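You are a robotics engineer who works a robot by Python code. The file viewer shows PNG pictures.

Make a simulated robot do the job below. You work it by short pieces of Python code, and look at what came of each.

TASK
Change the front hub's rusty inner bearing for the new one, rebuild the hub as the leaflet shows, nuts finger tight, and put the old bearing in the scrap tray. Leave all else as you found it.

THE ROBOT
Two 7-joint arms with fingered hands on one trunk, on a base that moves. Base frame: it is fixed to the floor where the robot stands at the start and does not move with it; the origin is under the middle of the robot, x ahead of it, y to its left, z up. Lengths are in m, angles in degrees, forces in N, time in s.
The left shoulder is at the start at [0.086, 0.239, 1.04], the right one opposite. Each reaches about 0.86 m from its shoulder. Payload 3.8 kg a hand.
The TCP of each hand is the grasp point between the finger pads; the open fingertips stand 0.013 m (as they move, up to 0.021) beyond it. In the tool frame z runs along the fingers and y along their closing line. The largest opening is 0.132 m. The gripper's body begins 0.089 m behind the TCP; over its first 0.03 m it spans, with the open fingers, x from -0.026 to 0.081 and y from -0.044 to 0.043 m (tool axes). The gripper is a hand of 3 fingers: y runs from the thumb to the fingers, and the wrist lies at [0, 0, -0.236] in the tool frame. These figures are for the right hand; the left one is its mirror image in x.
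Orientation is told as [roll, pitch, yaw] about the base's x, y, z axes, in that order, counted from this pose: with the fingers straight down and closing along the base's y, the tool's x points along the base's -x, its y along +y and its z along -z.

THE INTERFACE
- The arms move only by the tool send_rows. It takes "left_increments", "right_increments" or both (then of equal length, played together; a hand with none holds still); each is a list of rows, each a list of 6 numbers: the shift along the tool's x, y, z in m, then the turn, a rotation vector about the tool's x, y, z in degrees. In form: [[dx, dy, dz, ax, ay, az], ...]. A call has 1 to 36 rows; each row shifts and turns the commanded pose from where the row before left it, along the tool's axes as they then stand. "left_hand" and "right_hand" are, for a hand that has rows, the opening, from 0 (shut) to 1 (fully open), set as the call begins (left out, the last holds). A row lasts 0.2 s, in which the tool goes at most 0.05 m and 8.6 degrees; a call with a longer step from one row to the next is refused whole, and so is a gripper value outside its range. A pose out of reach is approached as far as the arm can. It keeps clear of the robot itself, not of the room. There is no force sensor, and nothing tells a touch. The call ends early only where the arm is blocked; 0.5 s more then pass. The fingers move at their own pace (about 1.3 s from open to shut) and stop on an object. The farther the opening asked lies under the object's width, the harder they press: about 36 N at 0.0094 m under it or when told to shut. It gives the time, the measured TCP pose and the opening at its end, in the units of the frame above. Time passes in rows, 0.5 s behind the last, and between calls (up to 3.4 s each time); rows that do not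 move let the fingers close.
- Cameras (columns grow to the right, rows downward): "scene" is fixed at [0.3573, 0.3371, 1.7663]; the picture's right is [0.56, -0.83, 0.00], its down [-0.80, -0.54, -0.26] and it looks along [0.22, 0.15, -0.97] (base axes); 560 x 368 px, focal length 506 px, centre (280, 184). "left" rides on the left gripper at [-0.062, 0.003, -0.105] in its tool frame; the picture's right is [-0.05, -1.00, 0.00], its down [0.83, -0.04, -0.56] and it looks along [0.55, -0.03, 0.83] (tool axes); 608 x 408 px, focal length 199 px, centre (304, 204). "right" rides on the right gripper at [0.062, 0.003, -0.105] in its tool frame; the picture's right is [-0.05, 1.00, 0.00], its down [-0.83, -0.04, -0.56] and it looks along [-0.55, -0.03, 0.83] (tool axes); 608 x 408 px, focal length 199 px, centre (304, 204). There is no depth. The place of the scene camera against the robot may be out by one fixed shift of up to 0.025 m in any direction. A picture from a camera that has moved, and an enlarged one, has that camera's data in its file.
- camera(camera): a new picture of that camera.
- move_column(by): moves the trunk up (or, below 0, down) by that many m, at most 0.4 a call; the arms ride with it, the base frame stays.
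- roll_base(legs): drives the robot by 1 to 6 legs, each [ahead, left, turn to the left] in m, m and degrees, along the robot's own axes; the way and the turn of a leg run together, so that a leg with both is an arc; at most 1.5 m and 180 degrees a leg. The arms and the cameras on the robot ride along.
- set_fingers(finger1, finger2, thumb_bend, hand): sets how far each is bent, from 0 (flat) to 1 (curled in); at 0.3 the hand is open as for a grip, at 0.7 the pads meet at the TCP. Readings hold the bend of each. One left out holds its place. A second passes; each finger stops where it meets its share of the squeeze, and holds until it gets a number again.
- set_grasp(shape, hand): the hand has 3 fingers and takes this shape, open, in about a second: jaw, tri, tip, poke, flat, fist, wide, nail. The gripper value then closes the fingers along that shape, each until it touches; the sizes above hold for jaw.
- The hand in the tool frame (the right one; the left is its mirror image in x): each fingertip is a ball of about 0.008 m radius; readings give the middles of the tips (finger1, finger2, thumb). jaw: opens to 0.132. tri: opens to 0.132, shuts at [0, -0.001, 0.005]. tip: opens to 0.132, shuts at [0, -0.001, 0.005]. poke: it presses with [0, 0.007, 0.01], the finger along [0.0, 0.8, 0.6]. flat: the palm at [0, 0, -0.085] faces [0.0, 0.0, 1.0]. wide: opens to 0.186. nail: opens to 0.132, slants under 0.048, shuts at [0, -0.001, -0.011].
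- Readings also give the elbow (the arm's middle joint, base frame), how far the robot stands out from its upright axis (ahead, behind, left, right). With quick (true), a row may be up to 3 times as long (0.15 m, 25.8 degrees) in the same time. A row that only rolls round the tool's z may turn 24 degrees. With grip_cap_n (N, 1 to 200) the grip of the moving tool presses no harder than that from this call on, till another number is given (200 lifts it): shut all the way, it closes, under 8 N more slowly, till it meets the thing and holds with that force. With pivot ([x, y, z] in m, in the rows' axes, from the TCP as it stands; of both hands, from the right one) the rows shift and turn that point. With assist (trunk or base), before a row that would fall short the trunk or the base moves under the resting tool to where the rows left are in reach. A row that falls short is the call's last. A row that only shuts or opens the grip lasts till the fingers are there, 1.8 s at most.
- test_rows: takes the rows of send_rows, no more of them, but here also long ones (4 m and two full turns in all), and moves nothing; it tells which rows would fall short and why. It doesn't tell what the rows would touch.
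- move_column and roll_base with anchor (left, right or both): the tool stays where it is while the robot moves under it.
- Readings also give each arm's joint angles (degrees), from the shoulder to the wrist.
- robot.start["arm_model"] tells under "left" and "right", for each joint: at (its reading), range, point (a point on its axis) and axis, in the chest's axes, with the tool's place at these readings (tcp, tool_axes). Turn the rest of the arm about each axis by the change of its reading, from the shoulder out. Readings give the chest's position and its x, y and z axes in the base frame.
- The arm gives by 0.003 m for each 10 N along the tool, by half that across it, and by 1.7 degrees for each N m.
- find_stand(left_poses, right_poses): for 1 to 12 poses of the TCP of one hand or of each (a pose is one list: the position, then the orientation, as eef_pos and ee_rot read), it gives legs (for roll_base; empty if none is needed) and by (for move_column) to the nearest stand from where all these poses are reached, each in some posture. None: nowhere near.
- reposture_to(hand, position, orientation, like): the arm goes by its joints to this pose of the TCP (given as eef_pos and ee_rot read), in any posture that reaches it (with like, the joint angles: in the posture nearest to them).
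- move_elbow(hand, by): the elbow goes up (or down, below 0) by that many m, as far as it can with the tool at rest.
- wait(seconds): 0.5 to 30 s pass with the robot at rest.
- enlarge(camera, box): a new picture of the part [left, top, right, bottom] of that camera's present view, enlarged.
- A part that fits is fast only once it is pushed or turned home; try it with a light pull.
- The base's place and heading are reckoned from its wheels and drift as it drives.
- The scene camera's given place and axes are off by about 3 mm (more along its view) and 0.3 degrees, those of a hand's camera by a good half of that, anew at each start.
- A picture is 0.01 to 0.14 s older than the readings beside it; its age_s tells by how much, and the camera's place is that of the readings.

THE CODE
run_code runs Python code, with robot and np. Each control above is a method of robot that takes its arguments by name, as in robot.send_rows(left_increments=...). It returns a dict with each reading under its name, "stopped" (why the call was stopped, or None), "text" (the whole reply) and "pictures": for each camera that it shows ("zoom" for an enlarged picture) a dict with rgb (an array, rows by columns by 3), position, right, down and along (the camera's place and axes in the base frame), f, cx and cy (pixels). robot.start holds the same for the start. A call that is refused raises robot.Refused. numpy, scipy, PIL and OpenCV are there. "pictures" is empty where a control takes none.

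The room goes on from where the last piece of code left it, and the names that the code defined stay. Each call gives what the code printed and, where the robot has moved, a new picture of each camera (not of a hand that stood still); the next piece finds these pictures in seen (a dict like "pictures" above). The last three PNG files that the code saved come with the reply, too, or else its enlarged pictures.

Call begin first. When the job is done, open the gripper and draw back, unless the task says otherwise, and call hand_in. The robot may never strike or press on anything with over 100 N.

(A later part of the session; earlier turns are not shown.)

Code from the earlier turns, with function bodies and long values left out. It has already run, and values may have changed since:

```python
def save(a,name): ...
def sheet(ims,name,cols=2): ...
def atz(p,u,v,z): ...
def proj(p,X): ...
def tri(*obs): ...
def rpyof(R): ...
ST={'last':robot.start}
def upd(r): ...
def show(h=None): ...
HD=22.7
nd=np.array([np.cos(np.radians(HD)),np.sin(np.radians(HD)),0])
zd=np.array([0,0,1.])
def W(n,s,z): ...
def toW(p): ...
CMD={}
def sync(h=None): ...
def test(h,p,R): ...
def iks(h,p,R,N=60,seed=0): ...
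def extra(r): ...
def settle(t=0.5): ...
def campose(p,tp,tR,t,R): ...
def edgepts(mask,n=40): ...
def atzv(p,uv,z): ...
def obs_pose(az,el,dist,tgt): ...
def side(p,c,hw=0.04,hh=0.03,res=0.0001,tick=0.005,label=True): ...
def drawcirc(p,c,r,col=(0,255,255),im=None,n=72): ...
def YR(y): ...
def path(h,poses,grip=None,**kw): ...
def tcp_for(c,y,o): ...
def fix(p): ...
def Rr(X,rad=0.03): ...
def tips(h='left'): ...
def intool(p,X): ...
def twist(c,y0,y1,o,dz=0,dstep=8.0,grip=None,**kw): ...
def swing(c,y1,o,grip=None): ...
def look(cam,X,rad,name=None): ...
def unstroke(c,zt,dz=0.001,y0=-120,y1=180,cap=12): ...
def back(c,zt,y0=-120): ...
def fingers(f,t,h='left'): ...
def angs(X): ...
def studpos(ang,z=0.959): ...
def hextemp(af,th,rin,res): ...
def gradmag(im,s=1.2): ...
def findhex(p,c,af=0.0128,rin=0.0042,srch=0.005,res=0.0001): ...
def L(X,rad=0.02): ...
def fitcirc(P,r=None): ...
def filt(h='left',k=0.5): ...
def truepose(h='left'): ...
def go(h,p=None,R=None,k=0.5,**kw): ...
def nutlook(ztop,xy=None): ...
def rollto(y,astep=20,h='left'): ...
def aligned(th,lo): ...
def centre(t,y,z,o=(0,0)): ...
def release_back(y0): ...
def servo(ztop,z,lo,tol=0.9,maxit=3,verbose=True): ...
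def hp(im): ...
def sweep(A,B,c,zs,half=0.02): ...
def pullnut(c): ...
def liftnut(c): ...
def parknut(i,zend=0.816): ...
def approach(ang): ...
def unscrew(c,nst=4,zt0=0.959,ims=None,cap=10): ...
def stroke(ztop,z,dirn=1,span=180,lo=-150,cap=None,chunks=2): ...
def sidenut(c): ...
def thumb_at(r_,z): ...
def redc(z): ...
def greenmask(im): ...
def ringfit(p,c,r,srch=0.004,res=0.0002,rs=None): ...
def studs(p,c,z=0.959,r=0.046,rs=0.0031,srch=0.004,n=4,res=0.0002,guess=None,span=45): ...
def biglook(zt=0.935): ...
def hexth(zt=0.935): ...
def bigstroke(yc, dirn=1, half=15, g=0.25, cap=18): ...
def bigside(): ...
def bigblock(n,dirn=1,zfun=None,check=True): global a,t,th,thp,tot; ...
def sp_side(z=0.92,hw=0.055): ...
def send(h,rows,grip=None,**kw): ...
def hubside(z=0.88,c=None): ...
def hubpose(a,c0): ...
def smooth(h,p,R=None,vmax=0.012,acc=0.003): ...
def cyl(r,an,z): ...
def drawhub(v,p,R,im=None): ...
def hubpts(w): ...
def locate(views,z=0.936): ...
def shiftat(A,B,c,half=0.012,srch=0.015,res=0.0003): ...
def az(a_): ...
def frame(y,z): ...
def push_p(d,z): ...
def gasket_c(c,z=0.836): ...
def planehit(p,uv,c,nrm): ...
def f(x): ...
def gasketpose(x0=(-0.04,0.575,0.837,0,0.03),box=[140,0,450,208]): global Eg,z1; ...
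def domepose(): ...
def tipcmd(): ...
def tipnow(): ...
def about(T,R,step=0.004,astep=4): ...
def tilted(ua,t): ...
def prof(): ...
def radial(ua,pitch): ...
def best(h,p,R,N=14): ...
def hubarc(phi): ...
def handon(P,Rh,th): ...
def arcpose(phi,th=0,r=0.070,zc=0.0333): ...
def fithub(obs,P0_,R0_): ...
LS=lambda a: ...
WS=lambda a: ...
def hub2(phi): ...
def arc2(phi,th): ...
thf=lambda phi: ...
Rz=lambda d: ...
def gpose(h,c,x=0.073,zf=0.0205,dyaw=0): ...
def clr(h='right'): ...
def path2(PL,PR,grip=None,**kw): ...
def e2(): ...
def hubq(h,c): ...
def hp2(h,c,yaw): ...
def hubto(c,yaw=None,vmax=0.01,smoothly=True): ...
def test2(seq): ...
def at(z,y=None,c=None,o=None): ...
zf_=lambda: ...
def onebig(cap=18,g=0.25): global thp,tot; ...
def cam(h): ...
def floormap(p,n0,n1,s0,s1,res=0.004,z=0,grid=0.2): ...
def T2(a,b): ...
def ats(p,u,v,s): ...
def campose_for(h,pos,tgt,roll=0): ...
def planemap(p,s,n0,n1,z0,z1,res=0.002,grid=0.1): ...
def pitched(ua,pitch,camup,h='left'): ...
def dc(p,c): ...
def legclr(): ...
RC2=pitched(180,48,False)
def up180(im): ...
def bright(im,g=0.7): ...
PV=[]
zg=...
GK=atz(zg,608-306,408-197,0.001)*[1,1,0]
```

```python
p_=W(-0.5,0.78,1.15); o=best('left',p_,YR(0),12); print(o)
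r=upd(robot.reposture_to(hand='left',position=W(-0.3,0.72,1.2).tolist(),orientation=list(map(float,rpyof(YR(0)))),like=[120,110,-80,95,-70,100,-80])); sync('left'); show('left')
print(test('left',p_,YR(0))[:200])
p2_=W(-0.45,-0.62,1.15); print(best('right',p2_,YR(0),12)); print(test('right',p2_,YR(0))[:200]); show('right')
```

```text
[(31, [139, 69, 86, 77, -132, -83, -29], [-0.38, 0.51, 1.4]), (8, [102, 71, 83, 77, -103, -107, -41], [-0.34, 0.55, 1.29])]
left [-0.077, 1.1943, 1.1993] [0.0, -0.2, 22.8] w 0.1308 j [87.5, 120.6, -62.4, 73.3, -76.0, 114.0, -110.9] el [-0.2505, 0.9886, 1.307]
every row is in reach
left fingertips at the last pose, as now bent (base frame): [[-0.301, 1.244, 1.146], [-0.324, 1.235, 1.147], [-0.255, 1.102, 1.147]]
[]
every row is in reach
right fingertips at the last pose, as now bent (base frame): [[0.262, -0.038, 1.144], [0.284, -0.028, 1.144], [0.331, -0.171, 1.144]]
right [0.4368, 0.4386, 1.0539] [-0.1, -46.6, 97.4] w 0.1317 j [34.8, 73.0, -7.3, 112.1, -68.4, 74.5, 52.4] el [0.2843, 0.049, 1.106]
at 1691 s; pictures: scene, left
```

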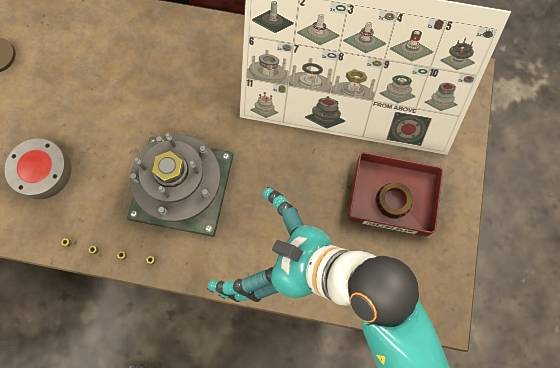

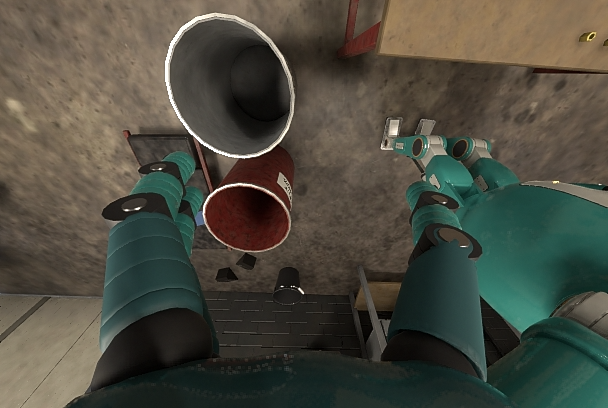

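```python
go('left',p_,YR(0),step=0.04); settle(); LV=[cam('left')]
rollto(-25); settle(); LV.append(cam('left'))
go('right',W(-0.3,-0.45,1.1),YR(30),step=0.04); go('right',W(-0.42,-0.62,1.12),YR(0),step=0.04); settle(); show('right'); RV=[cam('right')]
print(ST['last'].get("right joints allow a turn about the tool's z of"))
sheet([floormap(p,-3.2,1.0,-1.4,3.2,res=0.007,grid=0.4) for p in LV],'a.png',2)
save(floormap(RV[0],-1.6,3.0,-3.4,1.2,res=0.007,grid=0.4),'b.png')
```

```text
right [0.3309, -0.089, 1.1189] [-0.1, -0.2, 22.9] w 0.1317 j [-57.8, 79.4, 86.8, 87.9, -85.7, 114.9, 66.5] el [0.0606, -0.0564, 1.2287]
None
at 1699 s; pictures: scene, right, left, a.png, b.png
```

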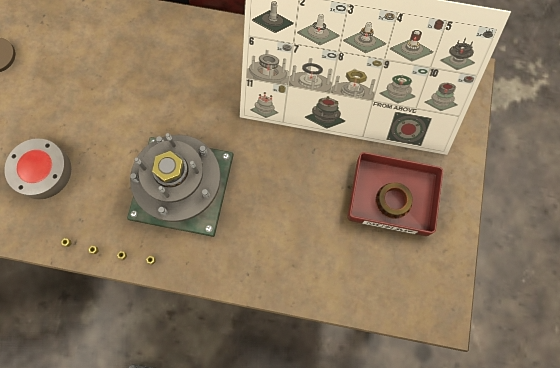

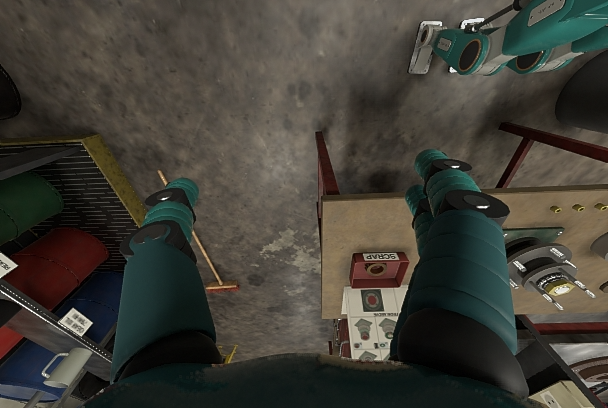

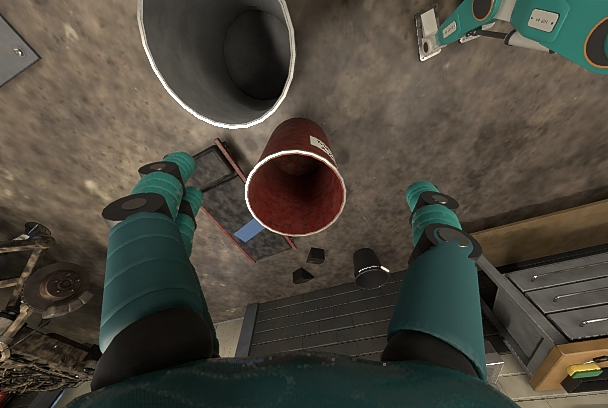

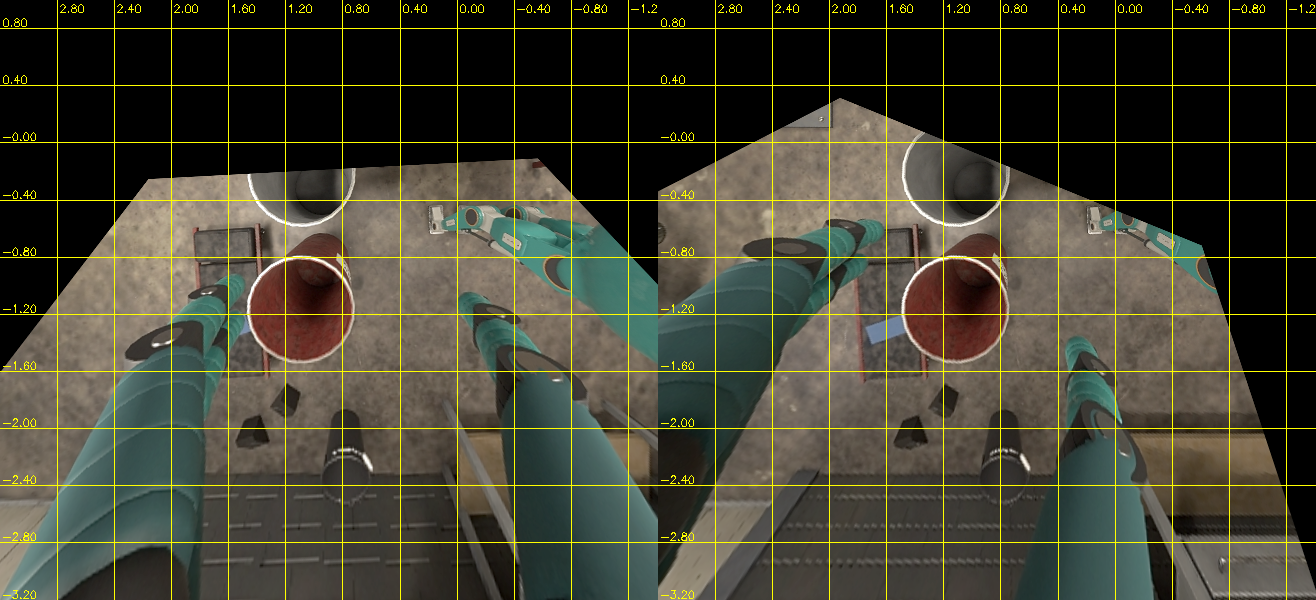

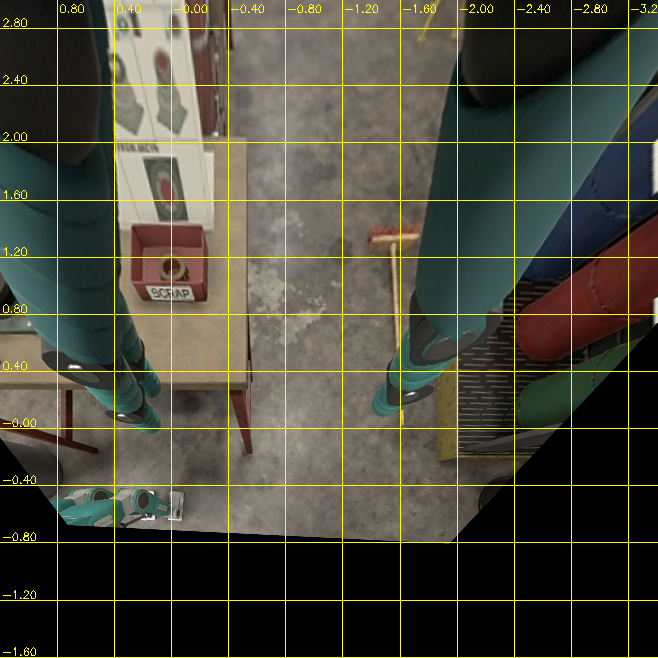

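```python
def base():
    x,y,h=ST['last']['robot x, y, heading']; return np.array([x,y,0.]),h-HD
def Bf(x,y,z):
    o,h=base(); return o+az(h)*x+az(h+90)*y+zd*z
def toB(p):
    o,h=base(); d=np.array(p)-o; return np.array([d@az(h),d@az(h+90),d[2]])
def tuck(h,x=0.48,y=0.2,z=1.06,pitch=48,move=True):
    sg=1 if h=='left' else -1; p=Bf(x,sg*y,z); R=pitched(base()[1]+180,pitch,False,h)
    o=[q for q in iks(h,p,R,N=24) if q[0]>10 and abs(q[1][4])<100]; o.sort(key=lambda q:abs(toB(q[2])[1]))
    print(h,[(round(m),q.round().tolist(),toB(e).round(2).tolist()) for m,q,e in o[:2]])
    if move:
        r=upd(robot.reposture_to(hand=h,position=p.tolist(),orientation=list(map(float,rpyof(R))),like=o[0][1].tolist())); sync(h); show(h)
r=upd(robot.roll_base(legs=[[-0.35,0,0]])); sync()
tuck('left'); tuck('right'); print(ST['last']['stands out'],toW(base()[0]),base()[1])
```

```text
left [(12, [62.0, 59.0, -33.0, 132.0, 50.0, -101.0, -22.0], [0.25, 0.46, 1.12]), (10, [113.0, 77.0, -97.0, 134.0, 59.0, -67.0, 1.0], [0.22, 0.47, 1.32])]
left [0.0022, 0.7244, 1.0599] [0.0, 42.0, -157.5] w 0.1308 j [62.5, 59.7, -33.2, 132.4, 50.6, -100.7, -21.9] el [-0.311, 0.8841, 1.1191]
right [(12, [62.0, 61.0, -33.0, 132.0, 51.0, -100.0, -22.0], [0.24, -0.47, 1.12]), (12, [64.0, 64.0, -36.0, 132.0, 53.0, -97.0, -20.0], [0.24, -0.47, 1.14])]
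right [0.1573, 0.3559, 1.059] [0.2, -42.2, 22.7] w 0.1318 j [61.9, 61.3, -33.7, 132.3, 51.1, -98.8, -21.9] el [0.0407, 0.0175, 1.1236]
[0.507, 0.28, 0.537, 0.545] [-0.8868  0.057   0.    ] 0.0
at 1713 s; pictures: scene, right, left
```

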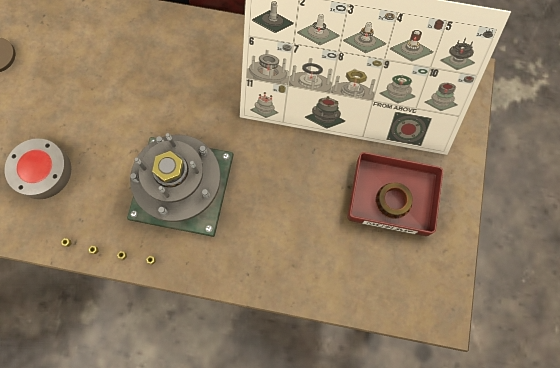

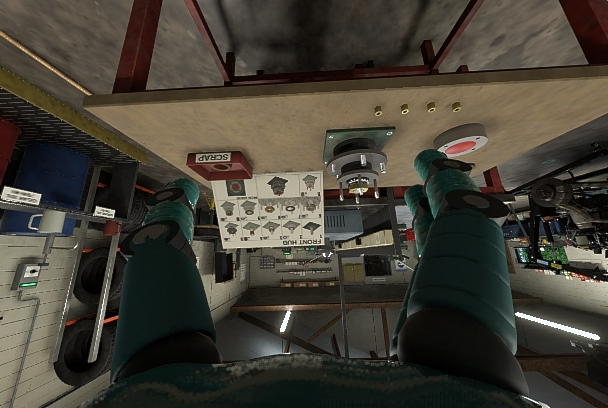

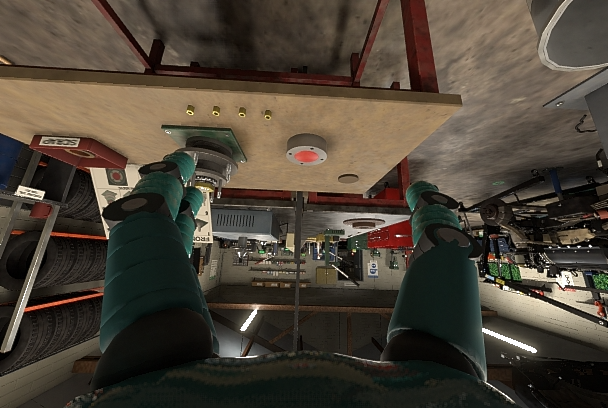

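```python
for z,pt,x,y in [(0.80,45,0.45,0.2),(0.72,55,0.40,0.2),(0.85,35,0.52,0.2)]:
    print(z,pt); tuck('left',x,y,z,pt,move=False)
```

```text
0.8 45
left [(13, [3.0, -10.0, -1.0, 122.0, -9.0, -72.0, -93.0], [0.0, 0.19, 0.86]), (21, [6.0, 10.0, -14.0, 123.0, -5.0, -75.0, -71.0], [0.02, 0.29, 0.86])]
0.72 55
left [(27, [-0.0, 9.0, -15.0, 117.0, -4.0, -73.0, -72.0], [-0.02, 0.29, 0.86]), (25, [55.0, 56.0, -91.0, 119.0, 9.0, -68.0, 12.0], [0.22, 0.46, 1.06])]
0.85 35
left [(26, [19.0, 26.0, -23.0, 118.0, -3.0, -69.0, -51.0], [0.1, 0.37, 0.89]), (26, [23.0, 35.0, -31.0, 118.0, -2.0, -70.0, -40.0], [0.12, 0.41, 0.92])]
at 1713 s; pictures: none, as the robot has not moved
```

```python
def carry(h,x=0.45,y=0.18,z=0.80,pitch=45,like=[6,10,-14,123,-5,-75,-71]):
    sg=1 if h=='left' else -1; p=Bf(x,sg*y,z); R=pitched(base()[1]+180,pitch,False,h)
    r=upd(robot.reposture_to(hand=h,position=p.tolist(),orientation=list(map(float,rpyof(R))),like=like)); sync(h); show(h)
carry('left'); carry('right'); print(ST['last']['stands out'])
def drive(legs):
    r=upd(robot.roll_base(legs=legs)); sync(); print(extra(r),'base',toW(base()[0]).round(3),round(base()[1],1),r['stands out']); return r
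drive([[0,-1.08,0]])
a_,b_=cam('left'),cam('right')
sheet([bright(up180(a_['rgb'])),bright(up180(b_['rgb']))],'a.png',2)
save(floormap(b_,-0.8,4.0,-3.0,1.4,res=0.007,grid=0.4),'b.png')
```

```text
left [-0.0167, 0.6956, 0.7996] [0.2, 44.8, -157.3] w 0.1308 j [7.2, 9.6, -17.1, 122.0, -7.5, -75.8, -68.0] el [-0.4476, 0.6323, 0.8594]
right [0.1223, 0.3625, 0.7991] [0.0, -45.3, 22.6] w 0.1318 j [7.0, 10.6, -16.7, 122.2, -6.9, -75.2, -67.8] el [-0.2262, 0.1006, 0.8578]
[0.477, 0.28, 0.348, 0.355]
[] base [-0.879 -1.026  0.   ] 0.9 [0.477, 0.28, 0.348, 0.355]
at 1727 s; pictures: scene, right, left, a.png, b.png
```

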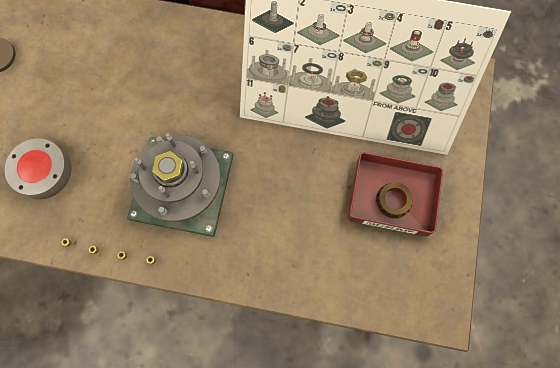

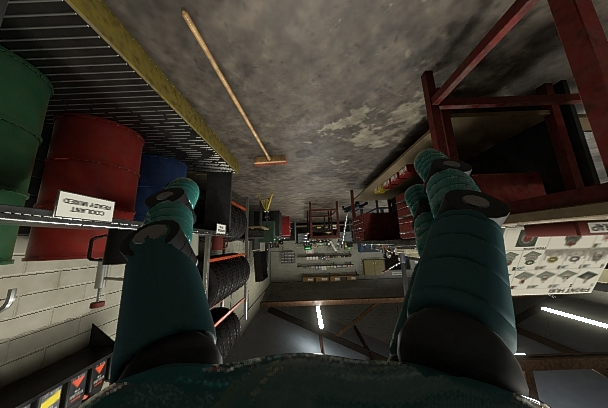

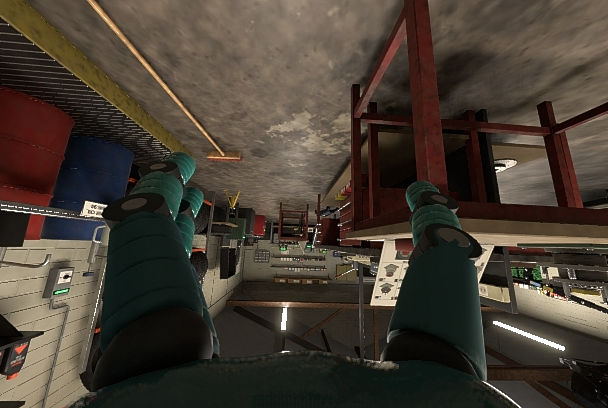

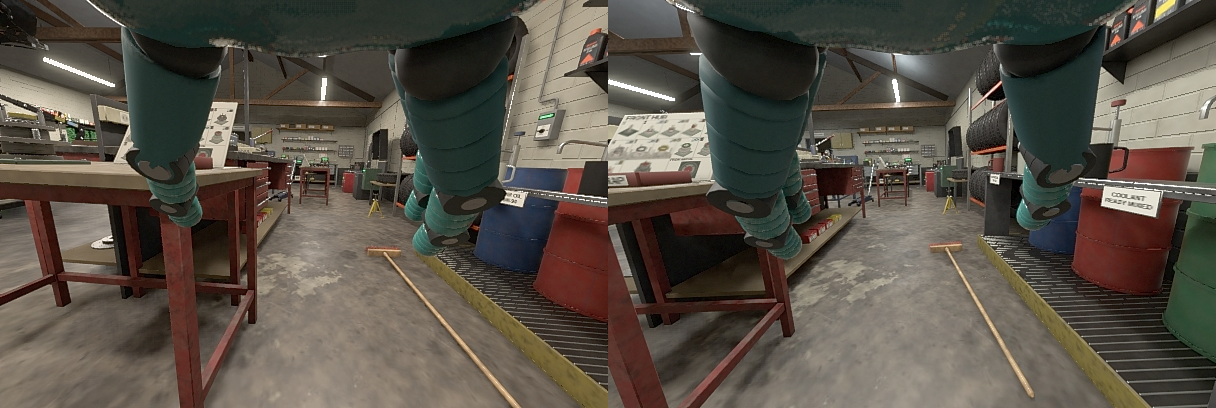

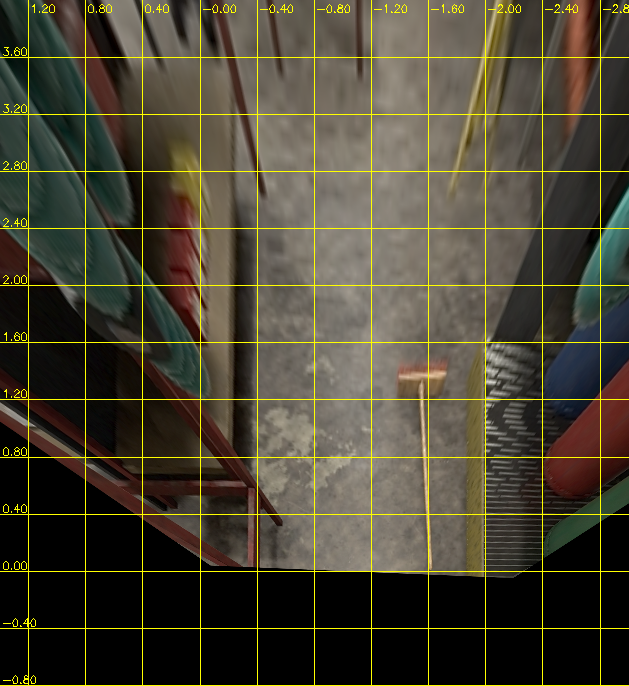

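```python
def views(n0,n1,s0,s1,res=0.007):
    a_,b_=cam('left'),cam('right')
    sheet([bright(up180(a_['rgb'])),bright(up180(b_['rgb']))],'a.png',2)
    sheet([floormap(p,n0,n1,s0,s1,res=res,grid=0.4) for p in (a_,b_)],'b.png',2); return a_,b_
def legto(n,s,h):
    o,h0=base(); d=W(n,s,0)-o; dh=(h-h0+180)%360-180
    # straight leg in the robot's axes, then the turn
    return [[float(d@az(h0)),float(d@az(h0+90)),0.0]]+([[0,0,float(dh)]] if abs(dh)>0.7 else [])
drive([[0,0,-0.9]]); drive(legto(0.55,-1.03,0))
a_,b_=views(0.4,4.8,-2.6,1.6)
```

```text
[] base [-0.88  -1.025  0.   ] 0.3 [0.477, 0.28, 0.348, 0.355]
[] base [ 0.525 -1.04   0.   ] 0.1 [0.478, 0.28, 0.348, 0.355]
at 1735 s; pictures: scene, right, left, a.png, b.png
```

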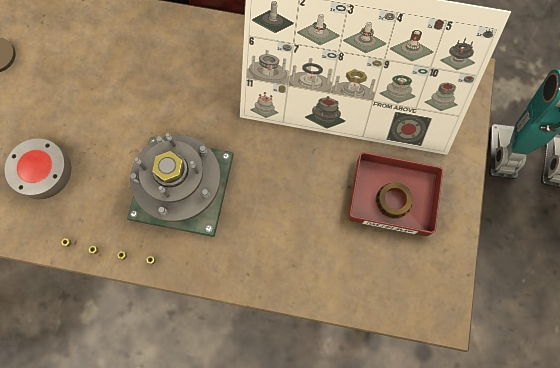

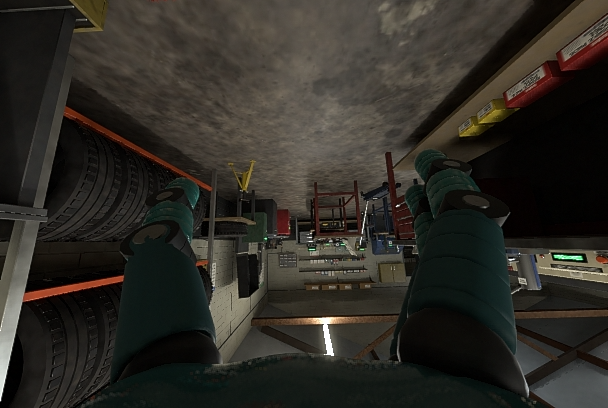

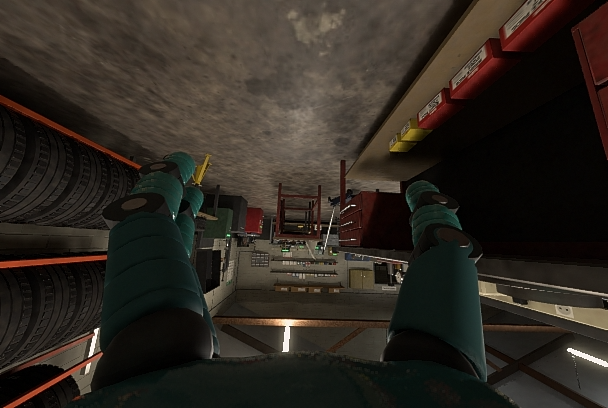

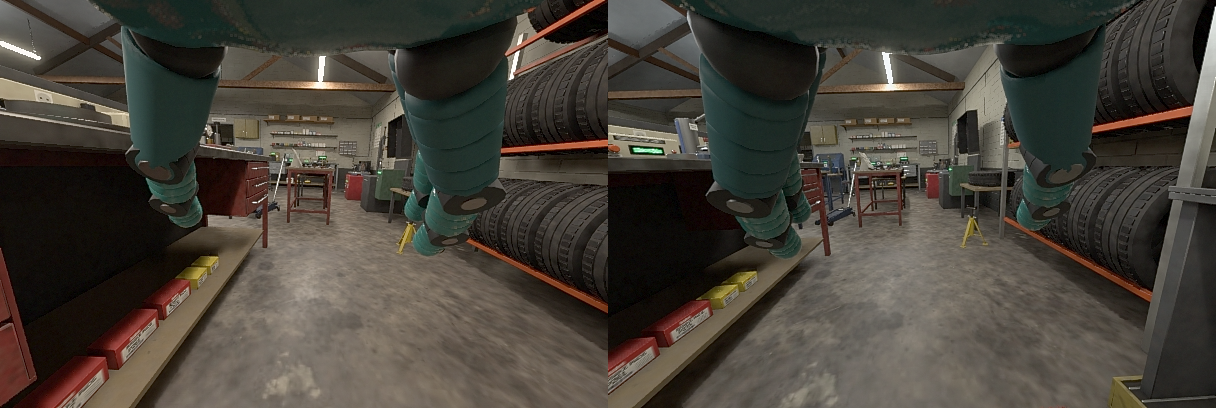

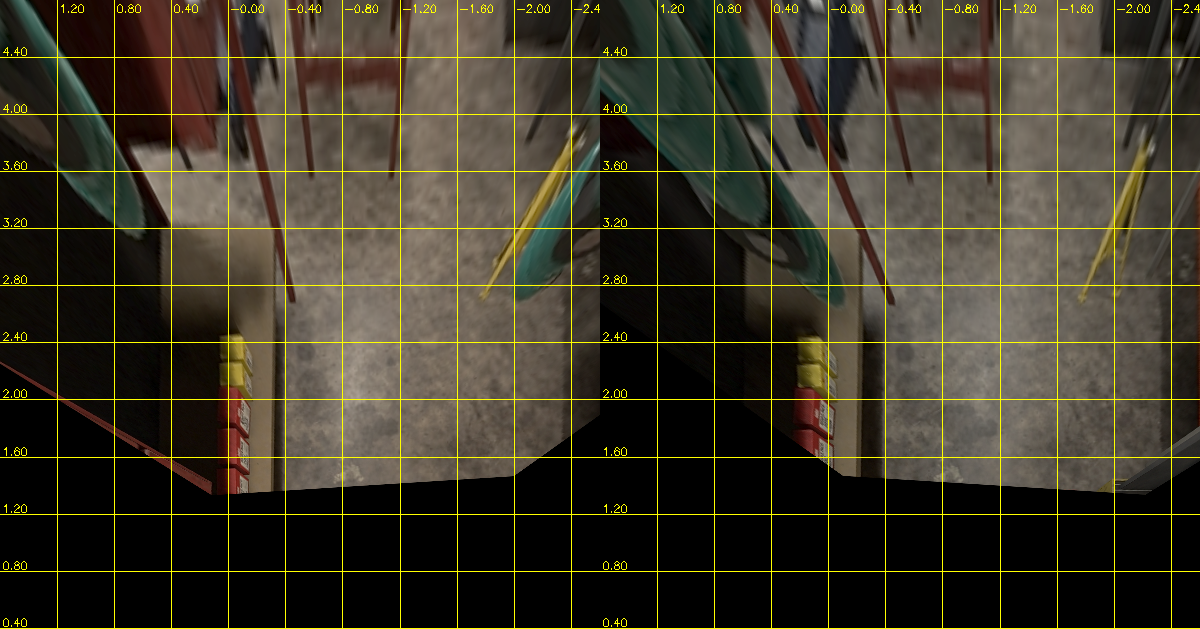

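```python
drive(legto(1.75,-1.0,0))
a0_=cam('left'); b0_=cam('right')
drive(legto(2.35,-1.15,90)); 
drive(legto(2.88,-1.2,90))
a_,b_=views(1.6,4.8,-1.2,3.2)
sheet([bright(up180(a0_['rgb'])),bright(up180(b0_['rgb']))],'c.png',2)
```

```text
[] base [ 1.726 -0.979  0.   ] 1.8 [0.477, 0.28, 0.348, 0.355]
[] base [ 2.333 -1.142  0.   ] 88.5 [0.477, 0.28, 0.348, 0.355]
[] base [ 2.874 -1.206  0.   ] 89.1 [0.477, 0.28, 0.348, 0.355]
at 1754 s; pictures: scene, right, left, a.png, b.png, c.png
```

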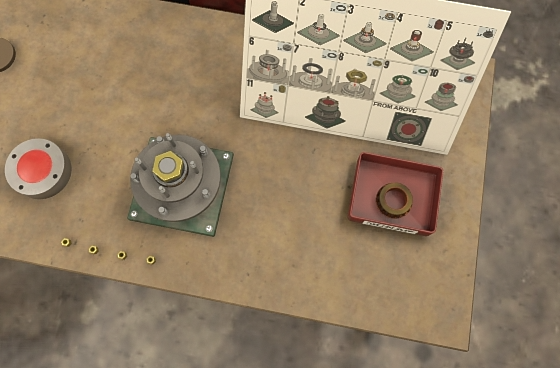

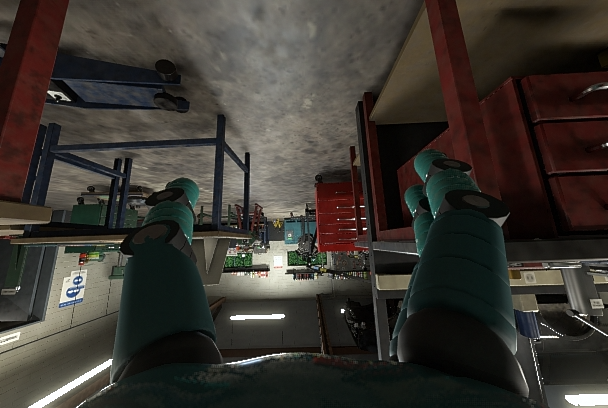

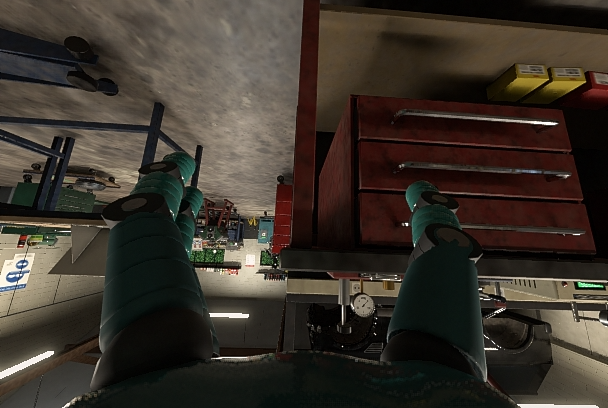

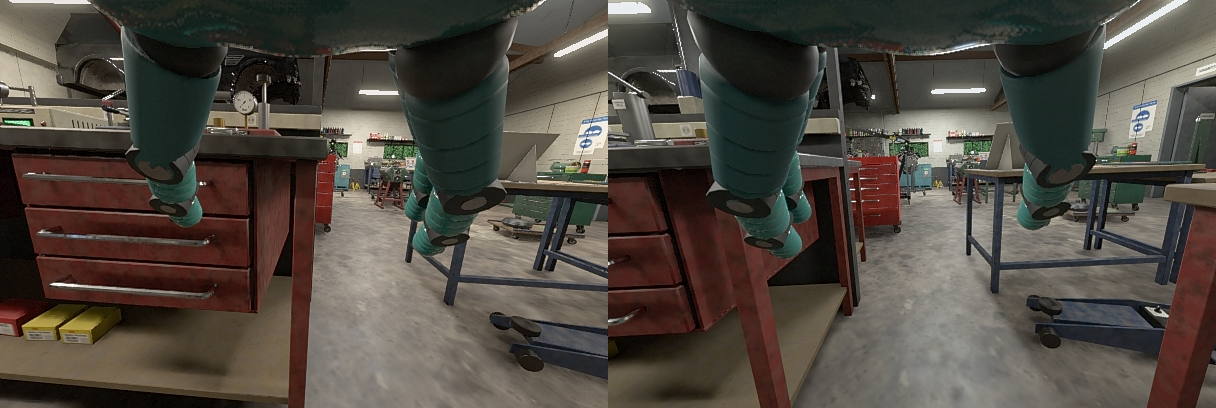

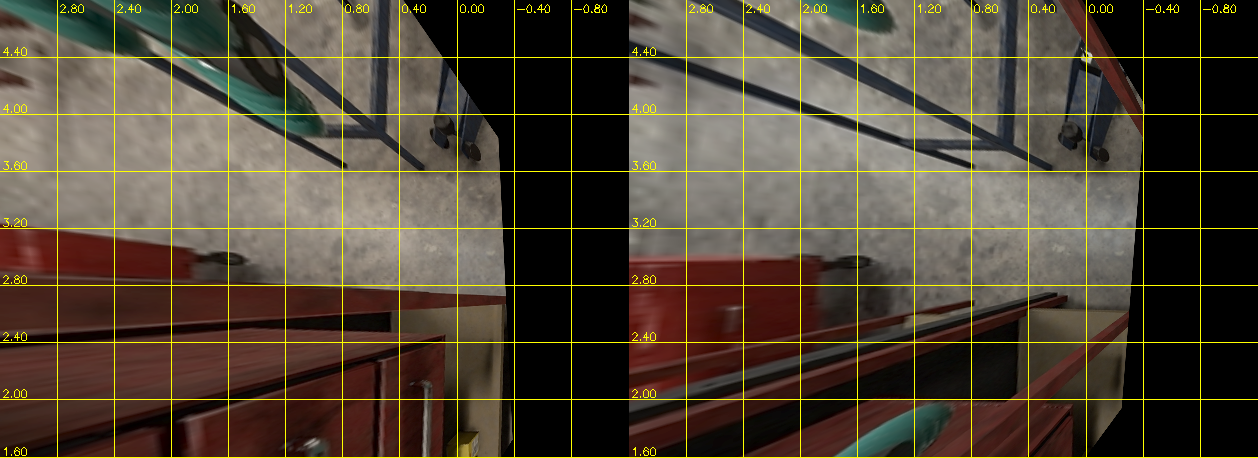

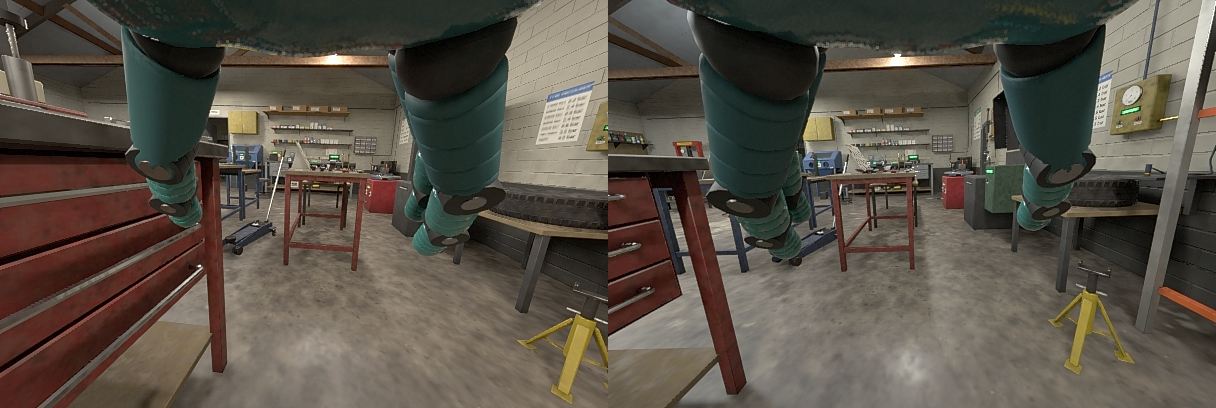

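```python
def TF(*obs):
    X,r=tri(*[(p,608-u,408-v) for p,u,v in obs]); return toW(X).round(3),r
print('bench corner',TF((a0_,226,146),(b0_,100,157),(a_,328,140)))
print('table corner',TF((a0_,285,171),(b0_,222,175),(b_,559,186)))
print('table corner R',TF((a0_,369,174),(b0_,306,172)))
print('blue table',toW(atz(b_,608-385,408-173,0.80)),toW(atz(b_,608-356,408-170,0.80)),toW(atz(b_,608-387,408-293,0.0)))
```

```text
bench corner (array([ 2.743, -0.472,  0.879]), [0.001, 0.0026, 0.0035])
table corner (array([ 3.523, -0.55 ,  0.776]), [0.0043, 0.0031, 0.0012])
table corner R (array([ 3.53 , -1.161,  0.776]), [0.0006, 0.0006])
blue table [ 3.3113 -0.3317  0.8   ] [ 3.3327 -0.0047  0.8   ] [3.6239 0.244  0.    ]
at 1754 s; pictures: none, as the robot has not moved
```

```python
carry('left',0.46,0.16,0.82,45,[5,-2,-6,122,-8,-73,-85]); carry('right',0.46,0.16,0.82,45,[5,-2,-6,122,-8,-73,-85]); print(ST['last']['stands out'],toB(ST['last']['left_elbow']),toB(ST['last']['right_elbow']))
drive(legto(3.14,-1.15,90))
a_,b_=views(2.2,4.2,-1.2,3.2,0.005)
print('bench corner now at px',608-proj(a_,W(2.743,-0.472,0.879))[0],408-proj(a_,W(2.743,-0.472,0.879))[1],' table',608-proj(b_,W(3.523,-0.55,0.776))[0],408-proj(b_,W(3.523,-0.55,0.776))[1])
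```

```text
left [3.2762, 1.0095, 0.8205] [0.0, 45.2, -68.2] w 0.1308 j [7.7, -3.9, -11.2, 122.5, -12.8, -77.4, -80.7] el [3.3862, 0.5898, 0.8503]
right [3.5744, 1.1299, 0.8192] [0.1, -45.0, 111.7] w 0.1318 j [7.6, -4.3, -11.0, 122.3, -12.9, -77.3, -81.0] el [3.7797, 0.7475, 0.8541]
[0.485, 0.28, 0.303, 0.303] [0.0288 0.2108 0.8534] [ 0.0298 -0.2104  0.8541]
[] base [ 3.139 -1.15   0.   ] 90.4 [0.485, 0.28, 0.303, 0.303]
bench corner now at px 171.77456952955447 142.13578423863856  table 470.12741769486524 214.21003420102195
at 1759 s; pictures: scene, right, left, a.png, b.png
```

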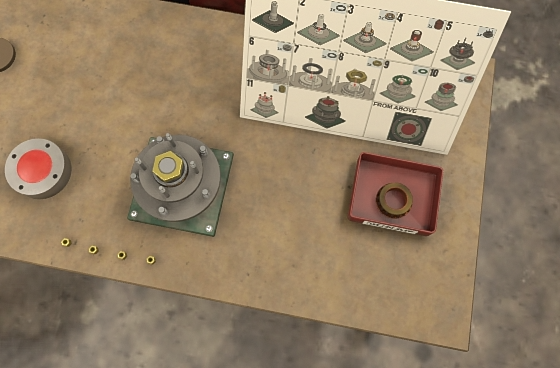

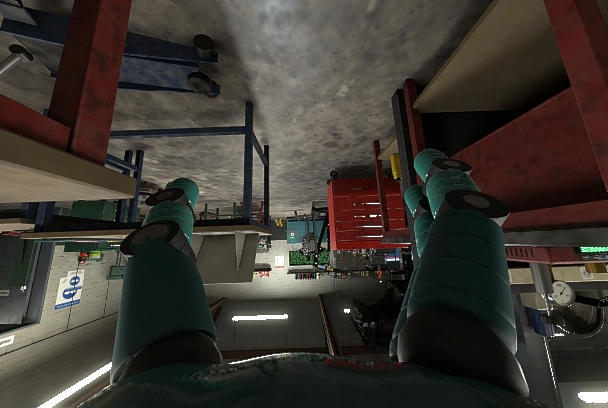

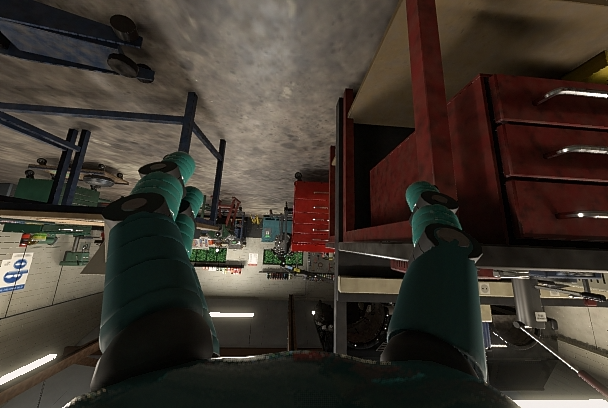

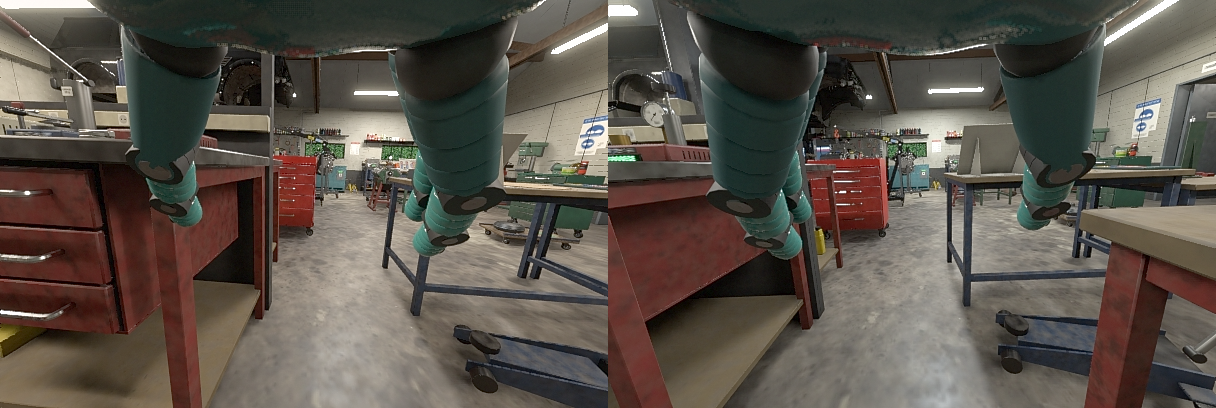

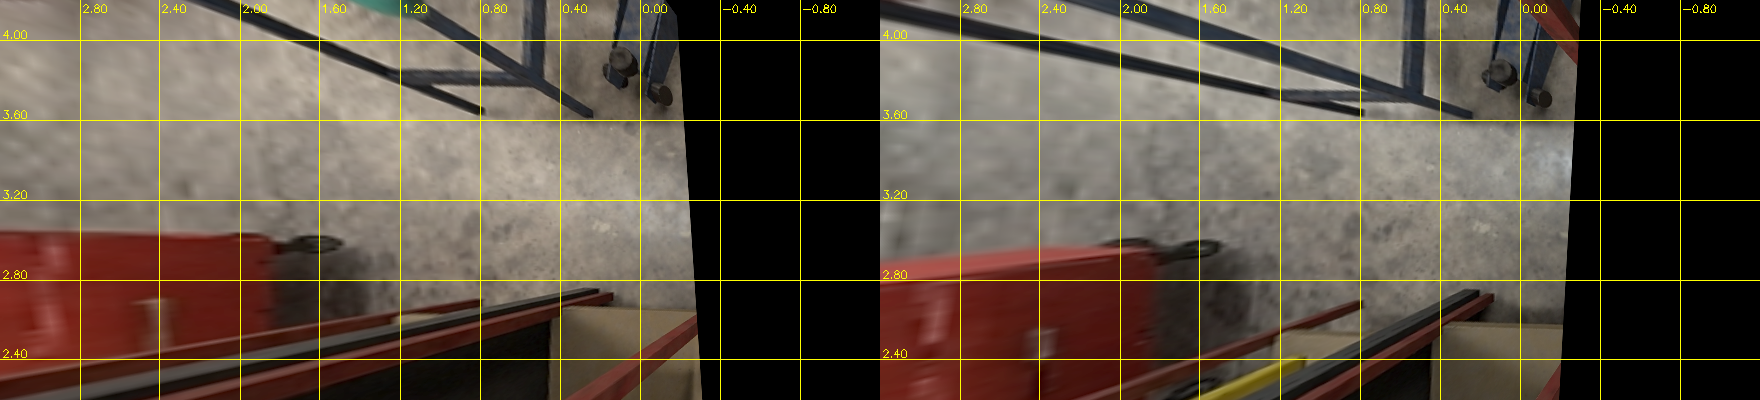

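```python
drive([[0.75,-0.005,0]])
a1_,b1_=cam('left'),cam('right')
drive(legto(3.16,0.35,90))
a_,b_=views(2.2,4.6,0.4,4.0,0.006)
sheet([bright(up180(a1_['rgb'])),bright(up180(b1_['rgb']))],'c.png',2)
```

```text
[] base [ 3.137 -0.383  0.   ] 90.2 [0.487, 0.28, 0.303, 0.303]
[] base [3.165 0.349 0.   ] 89.3 [0.485, 0.28, 0.303, 0.303]
at 1767 s; pictures: scene, right, left, a.png, b.png, c.png
```

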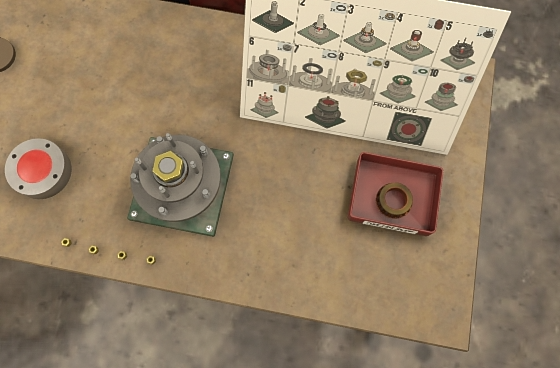

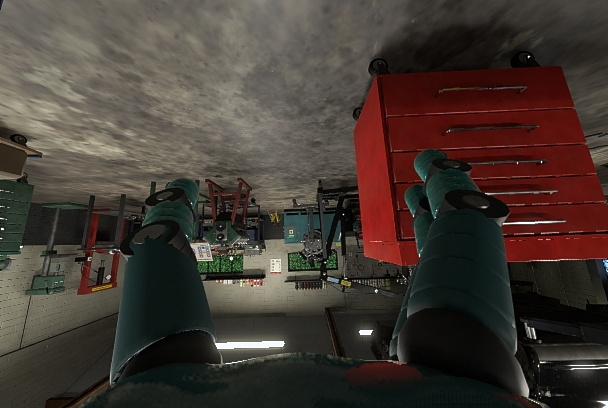

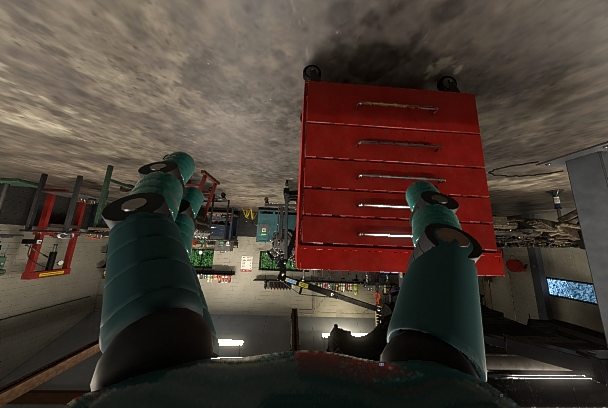

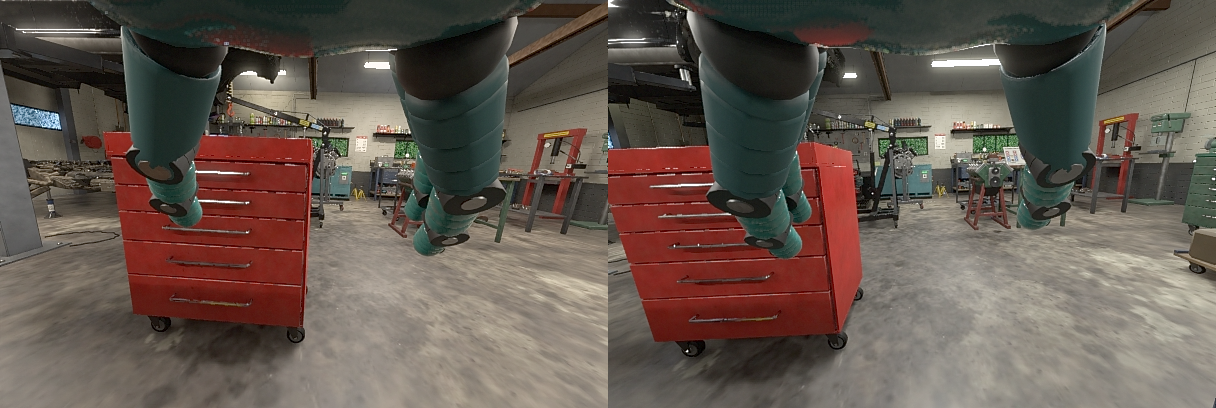

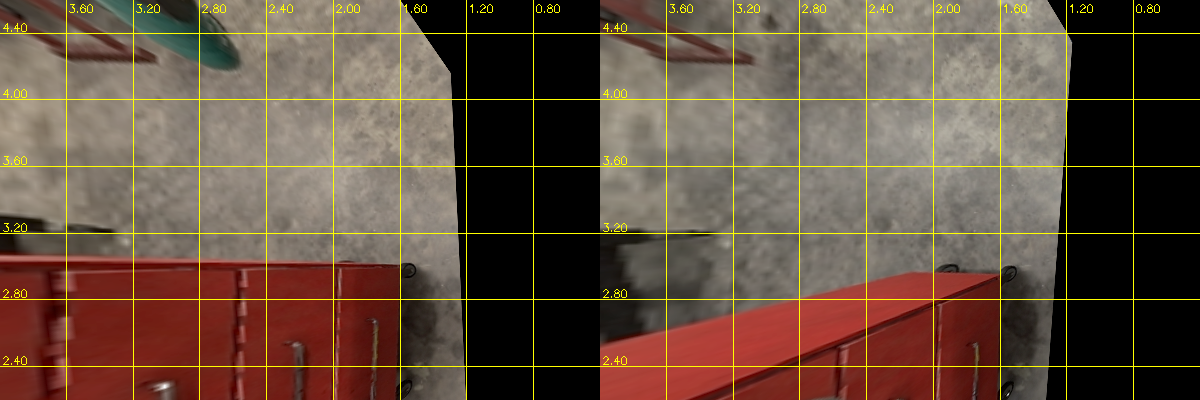

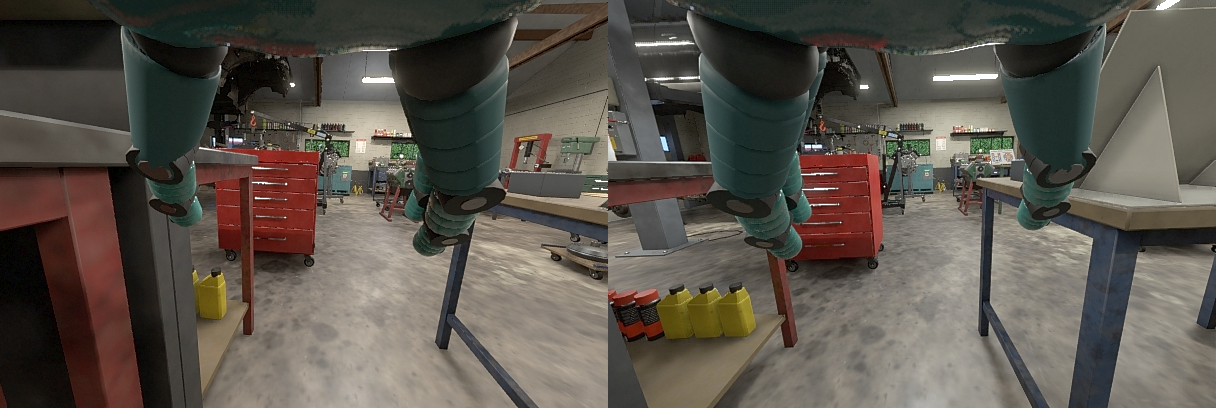

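```python
print('cab',TF((a_,311,140),(b_,204,143)))
drive(legto(3.16,0.82,63)); drive([[0.78,0,0]]); drive(legto(3.55,2.45,150))
a_,b_=views(0.8,4.0,1.2,4.4,0.005)
```

```text
cab (array([3.015, 1.421, 0.936]), [0.0011, 0.0011])
[] base [3.156 0.828 0.   ] 64.1 [0.485, 0.28, 0.303, 0.303]
[] base [3.498 1.536 0.   ] 63.4 [0.484, 0.28, 0.303, 0.303]
[] base [3.549 2.412 0.   ] 146.6 [0.485, 0.28, 0.303, 0.303]
at 1784 s; pictures: scene, right, left, a.png, b.png
```

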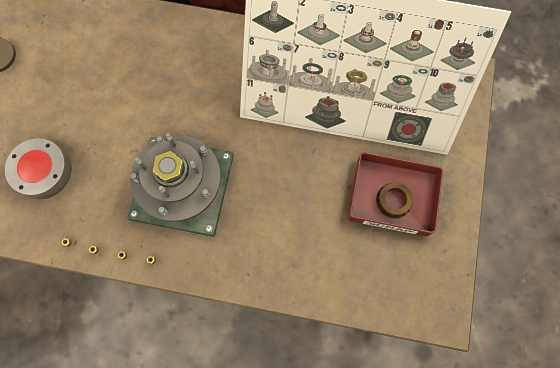

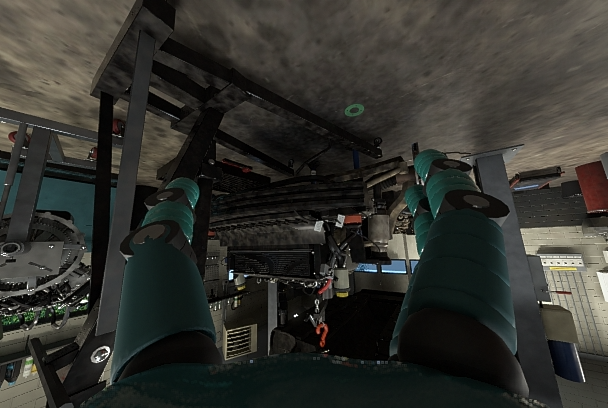

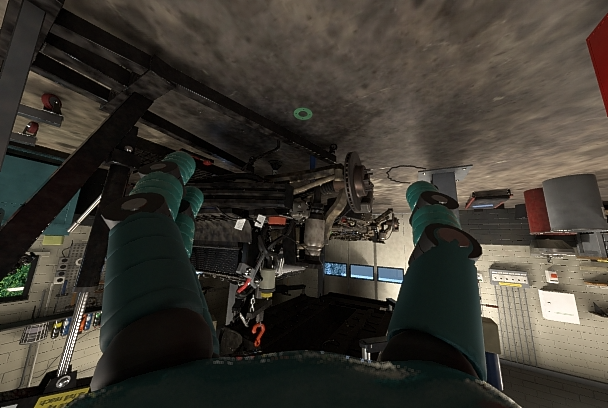

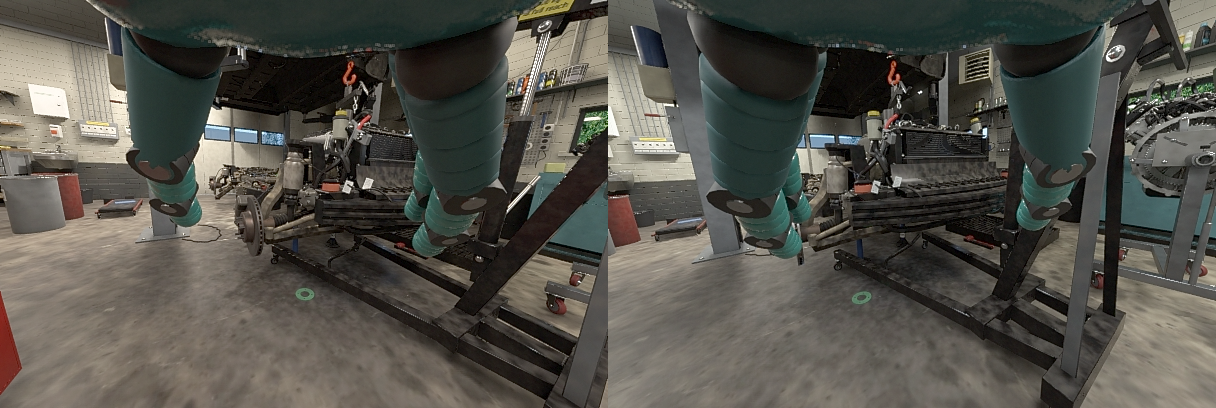

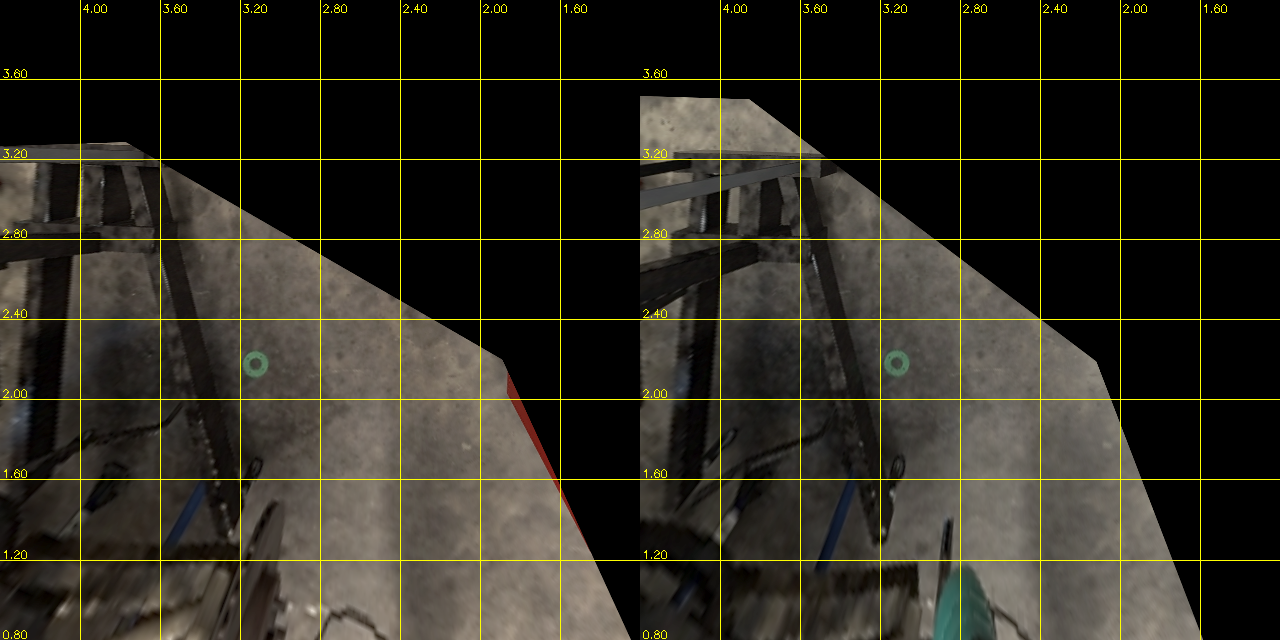

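```python
print('bumper end',TF((a_,318,196),(b_,244,196)),TF((a_,318,224),(b_,246,226)))
a2_,b2_=a_,b_
drive(legto(3.08,2.55,146))
a_,b_=views(1.2,3.2,2.0,4.0,0.003)
zl=L(W(2.1,3.1,0.4),0.55); zr=Rr(W(2.1,3.1,0.4),0.55)
sheet([bright(up180(zl['rgb']),0.6),bright(up180(zr['rgb']),0.6)],'c.png',2)
```

```text
bumper end (array([2.359, 3.062, 0.701]), [0.005, 0.005]) (array([2.393, 3.046, 0.558]), [0.0003, 0.0003])
[] base [3.083 2.56  0.   ] 144.6 [0.484, 0.28, 0.303, 0.303]
at 1787 s; pictures: scene, right, left, a.png, b.png, c.png
```

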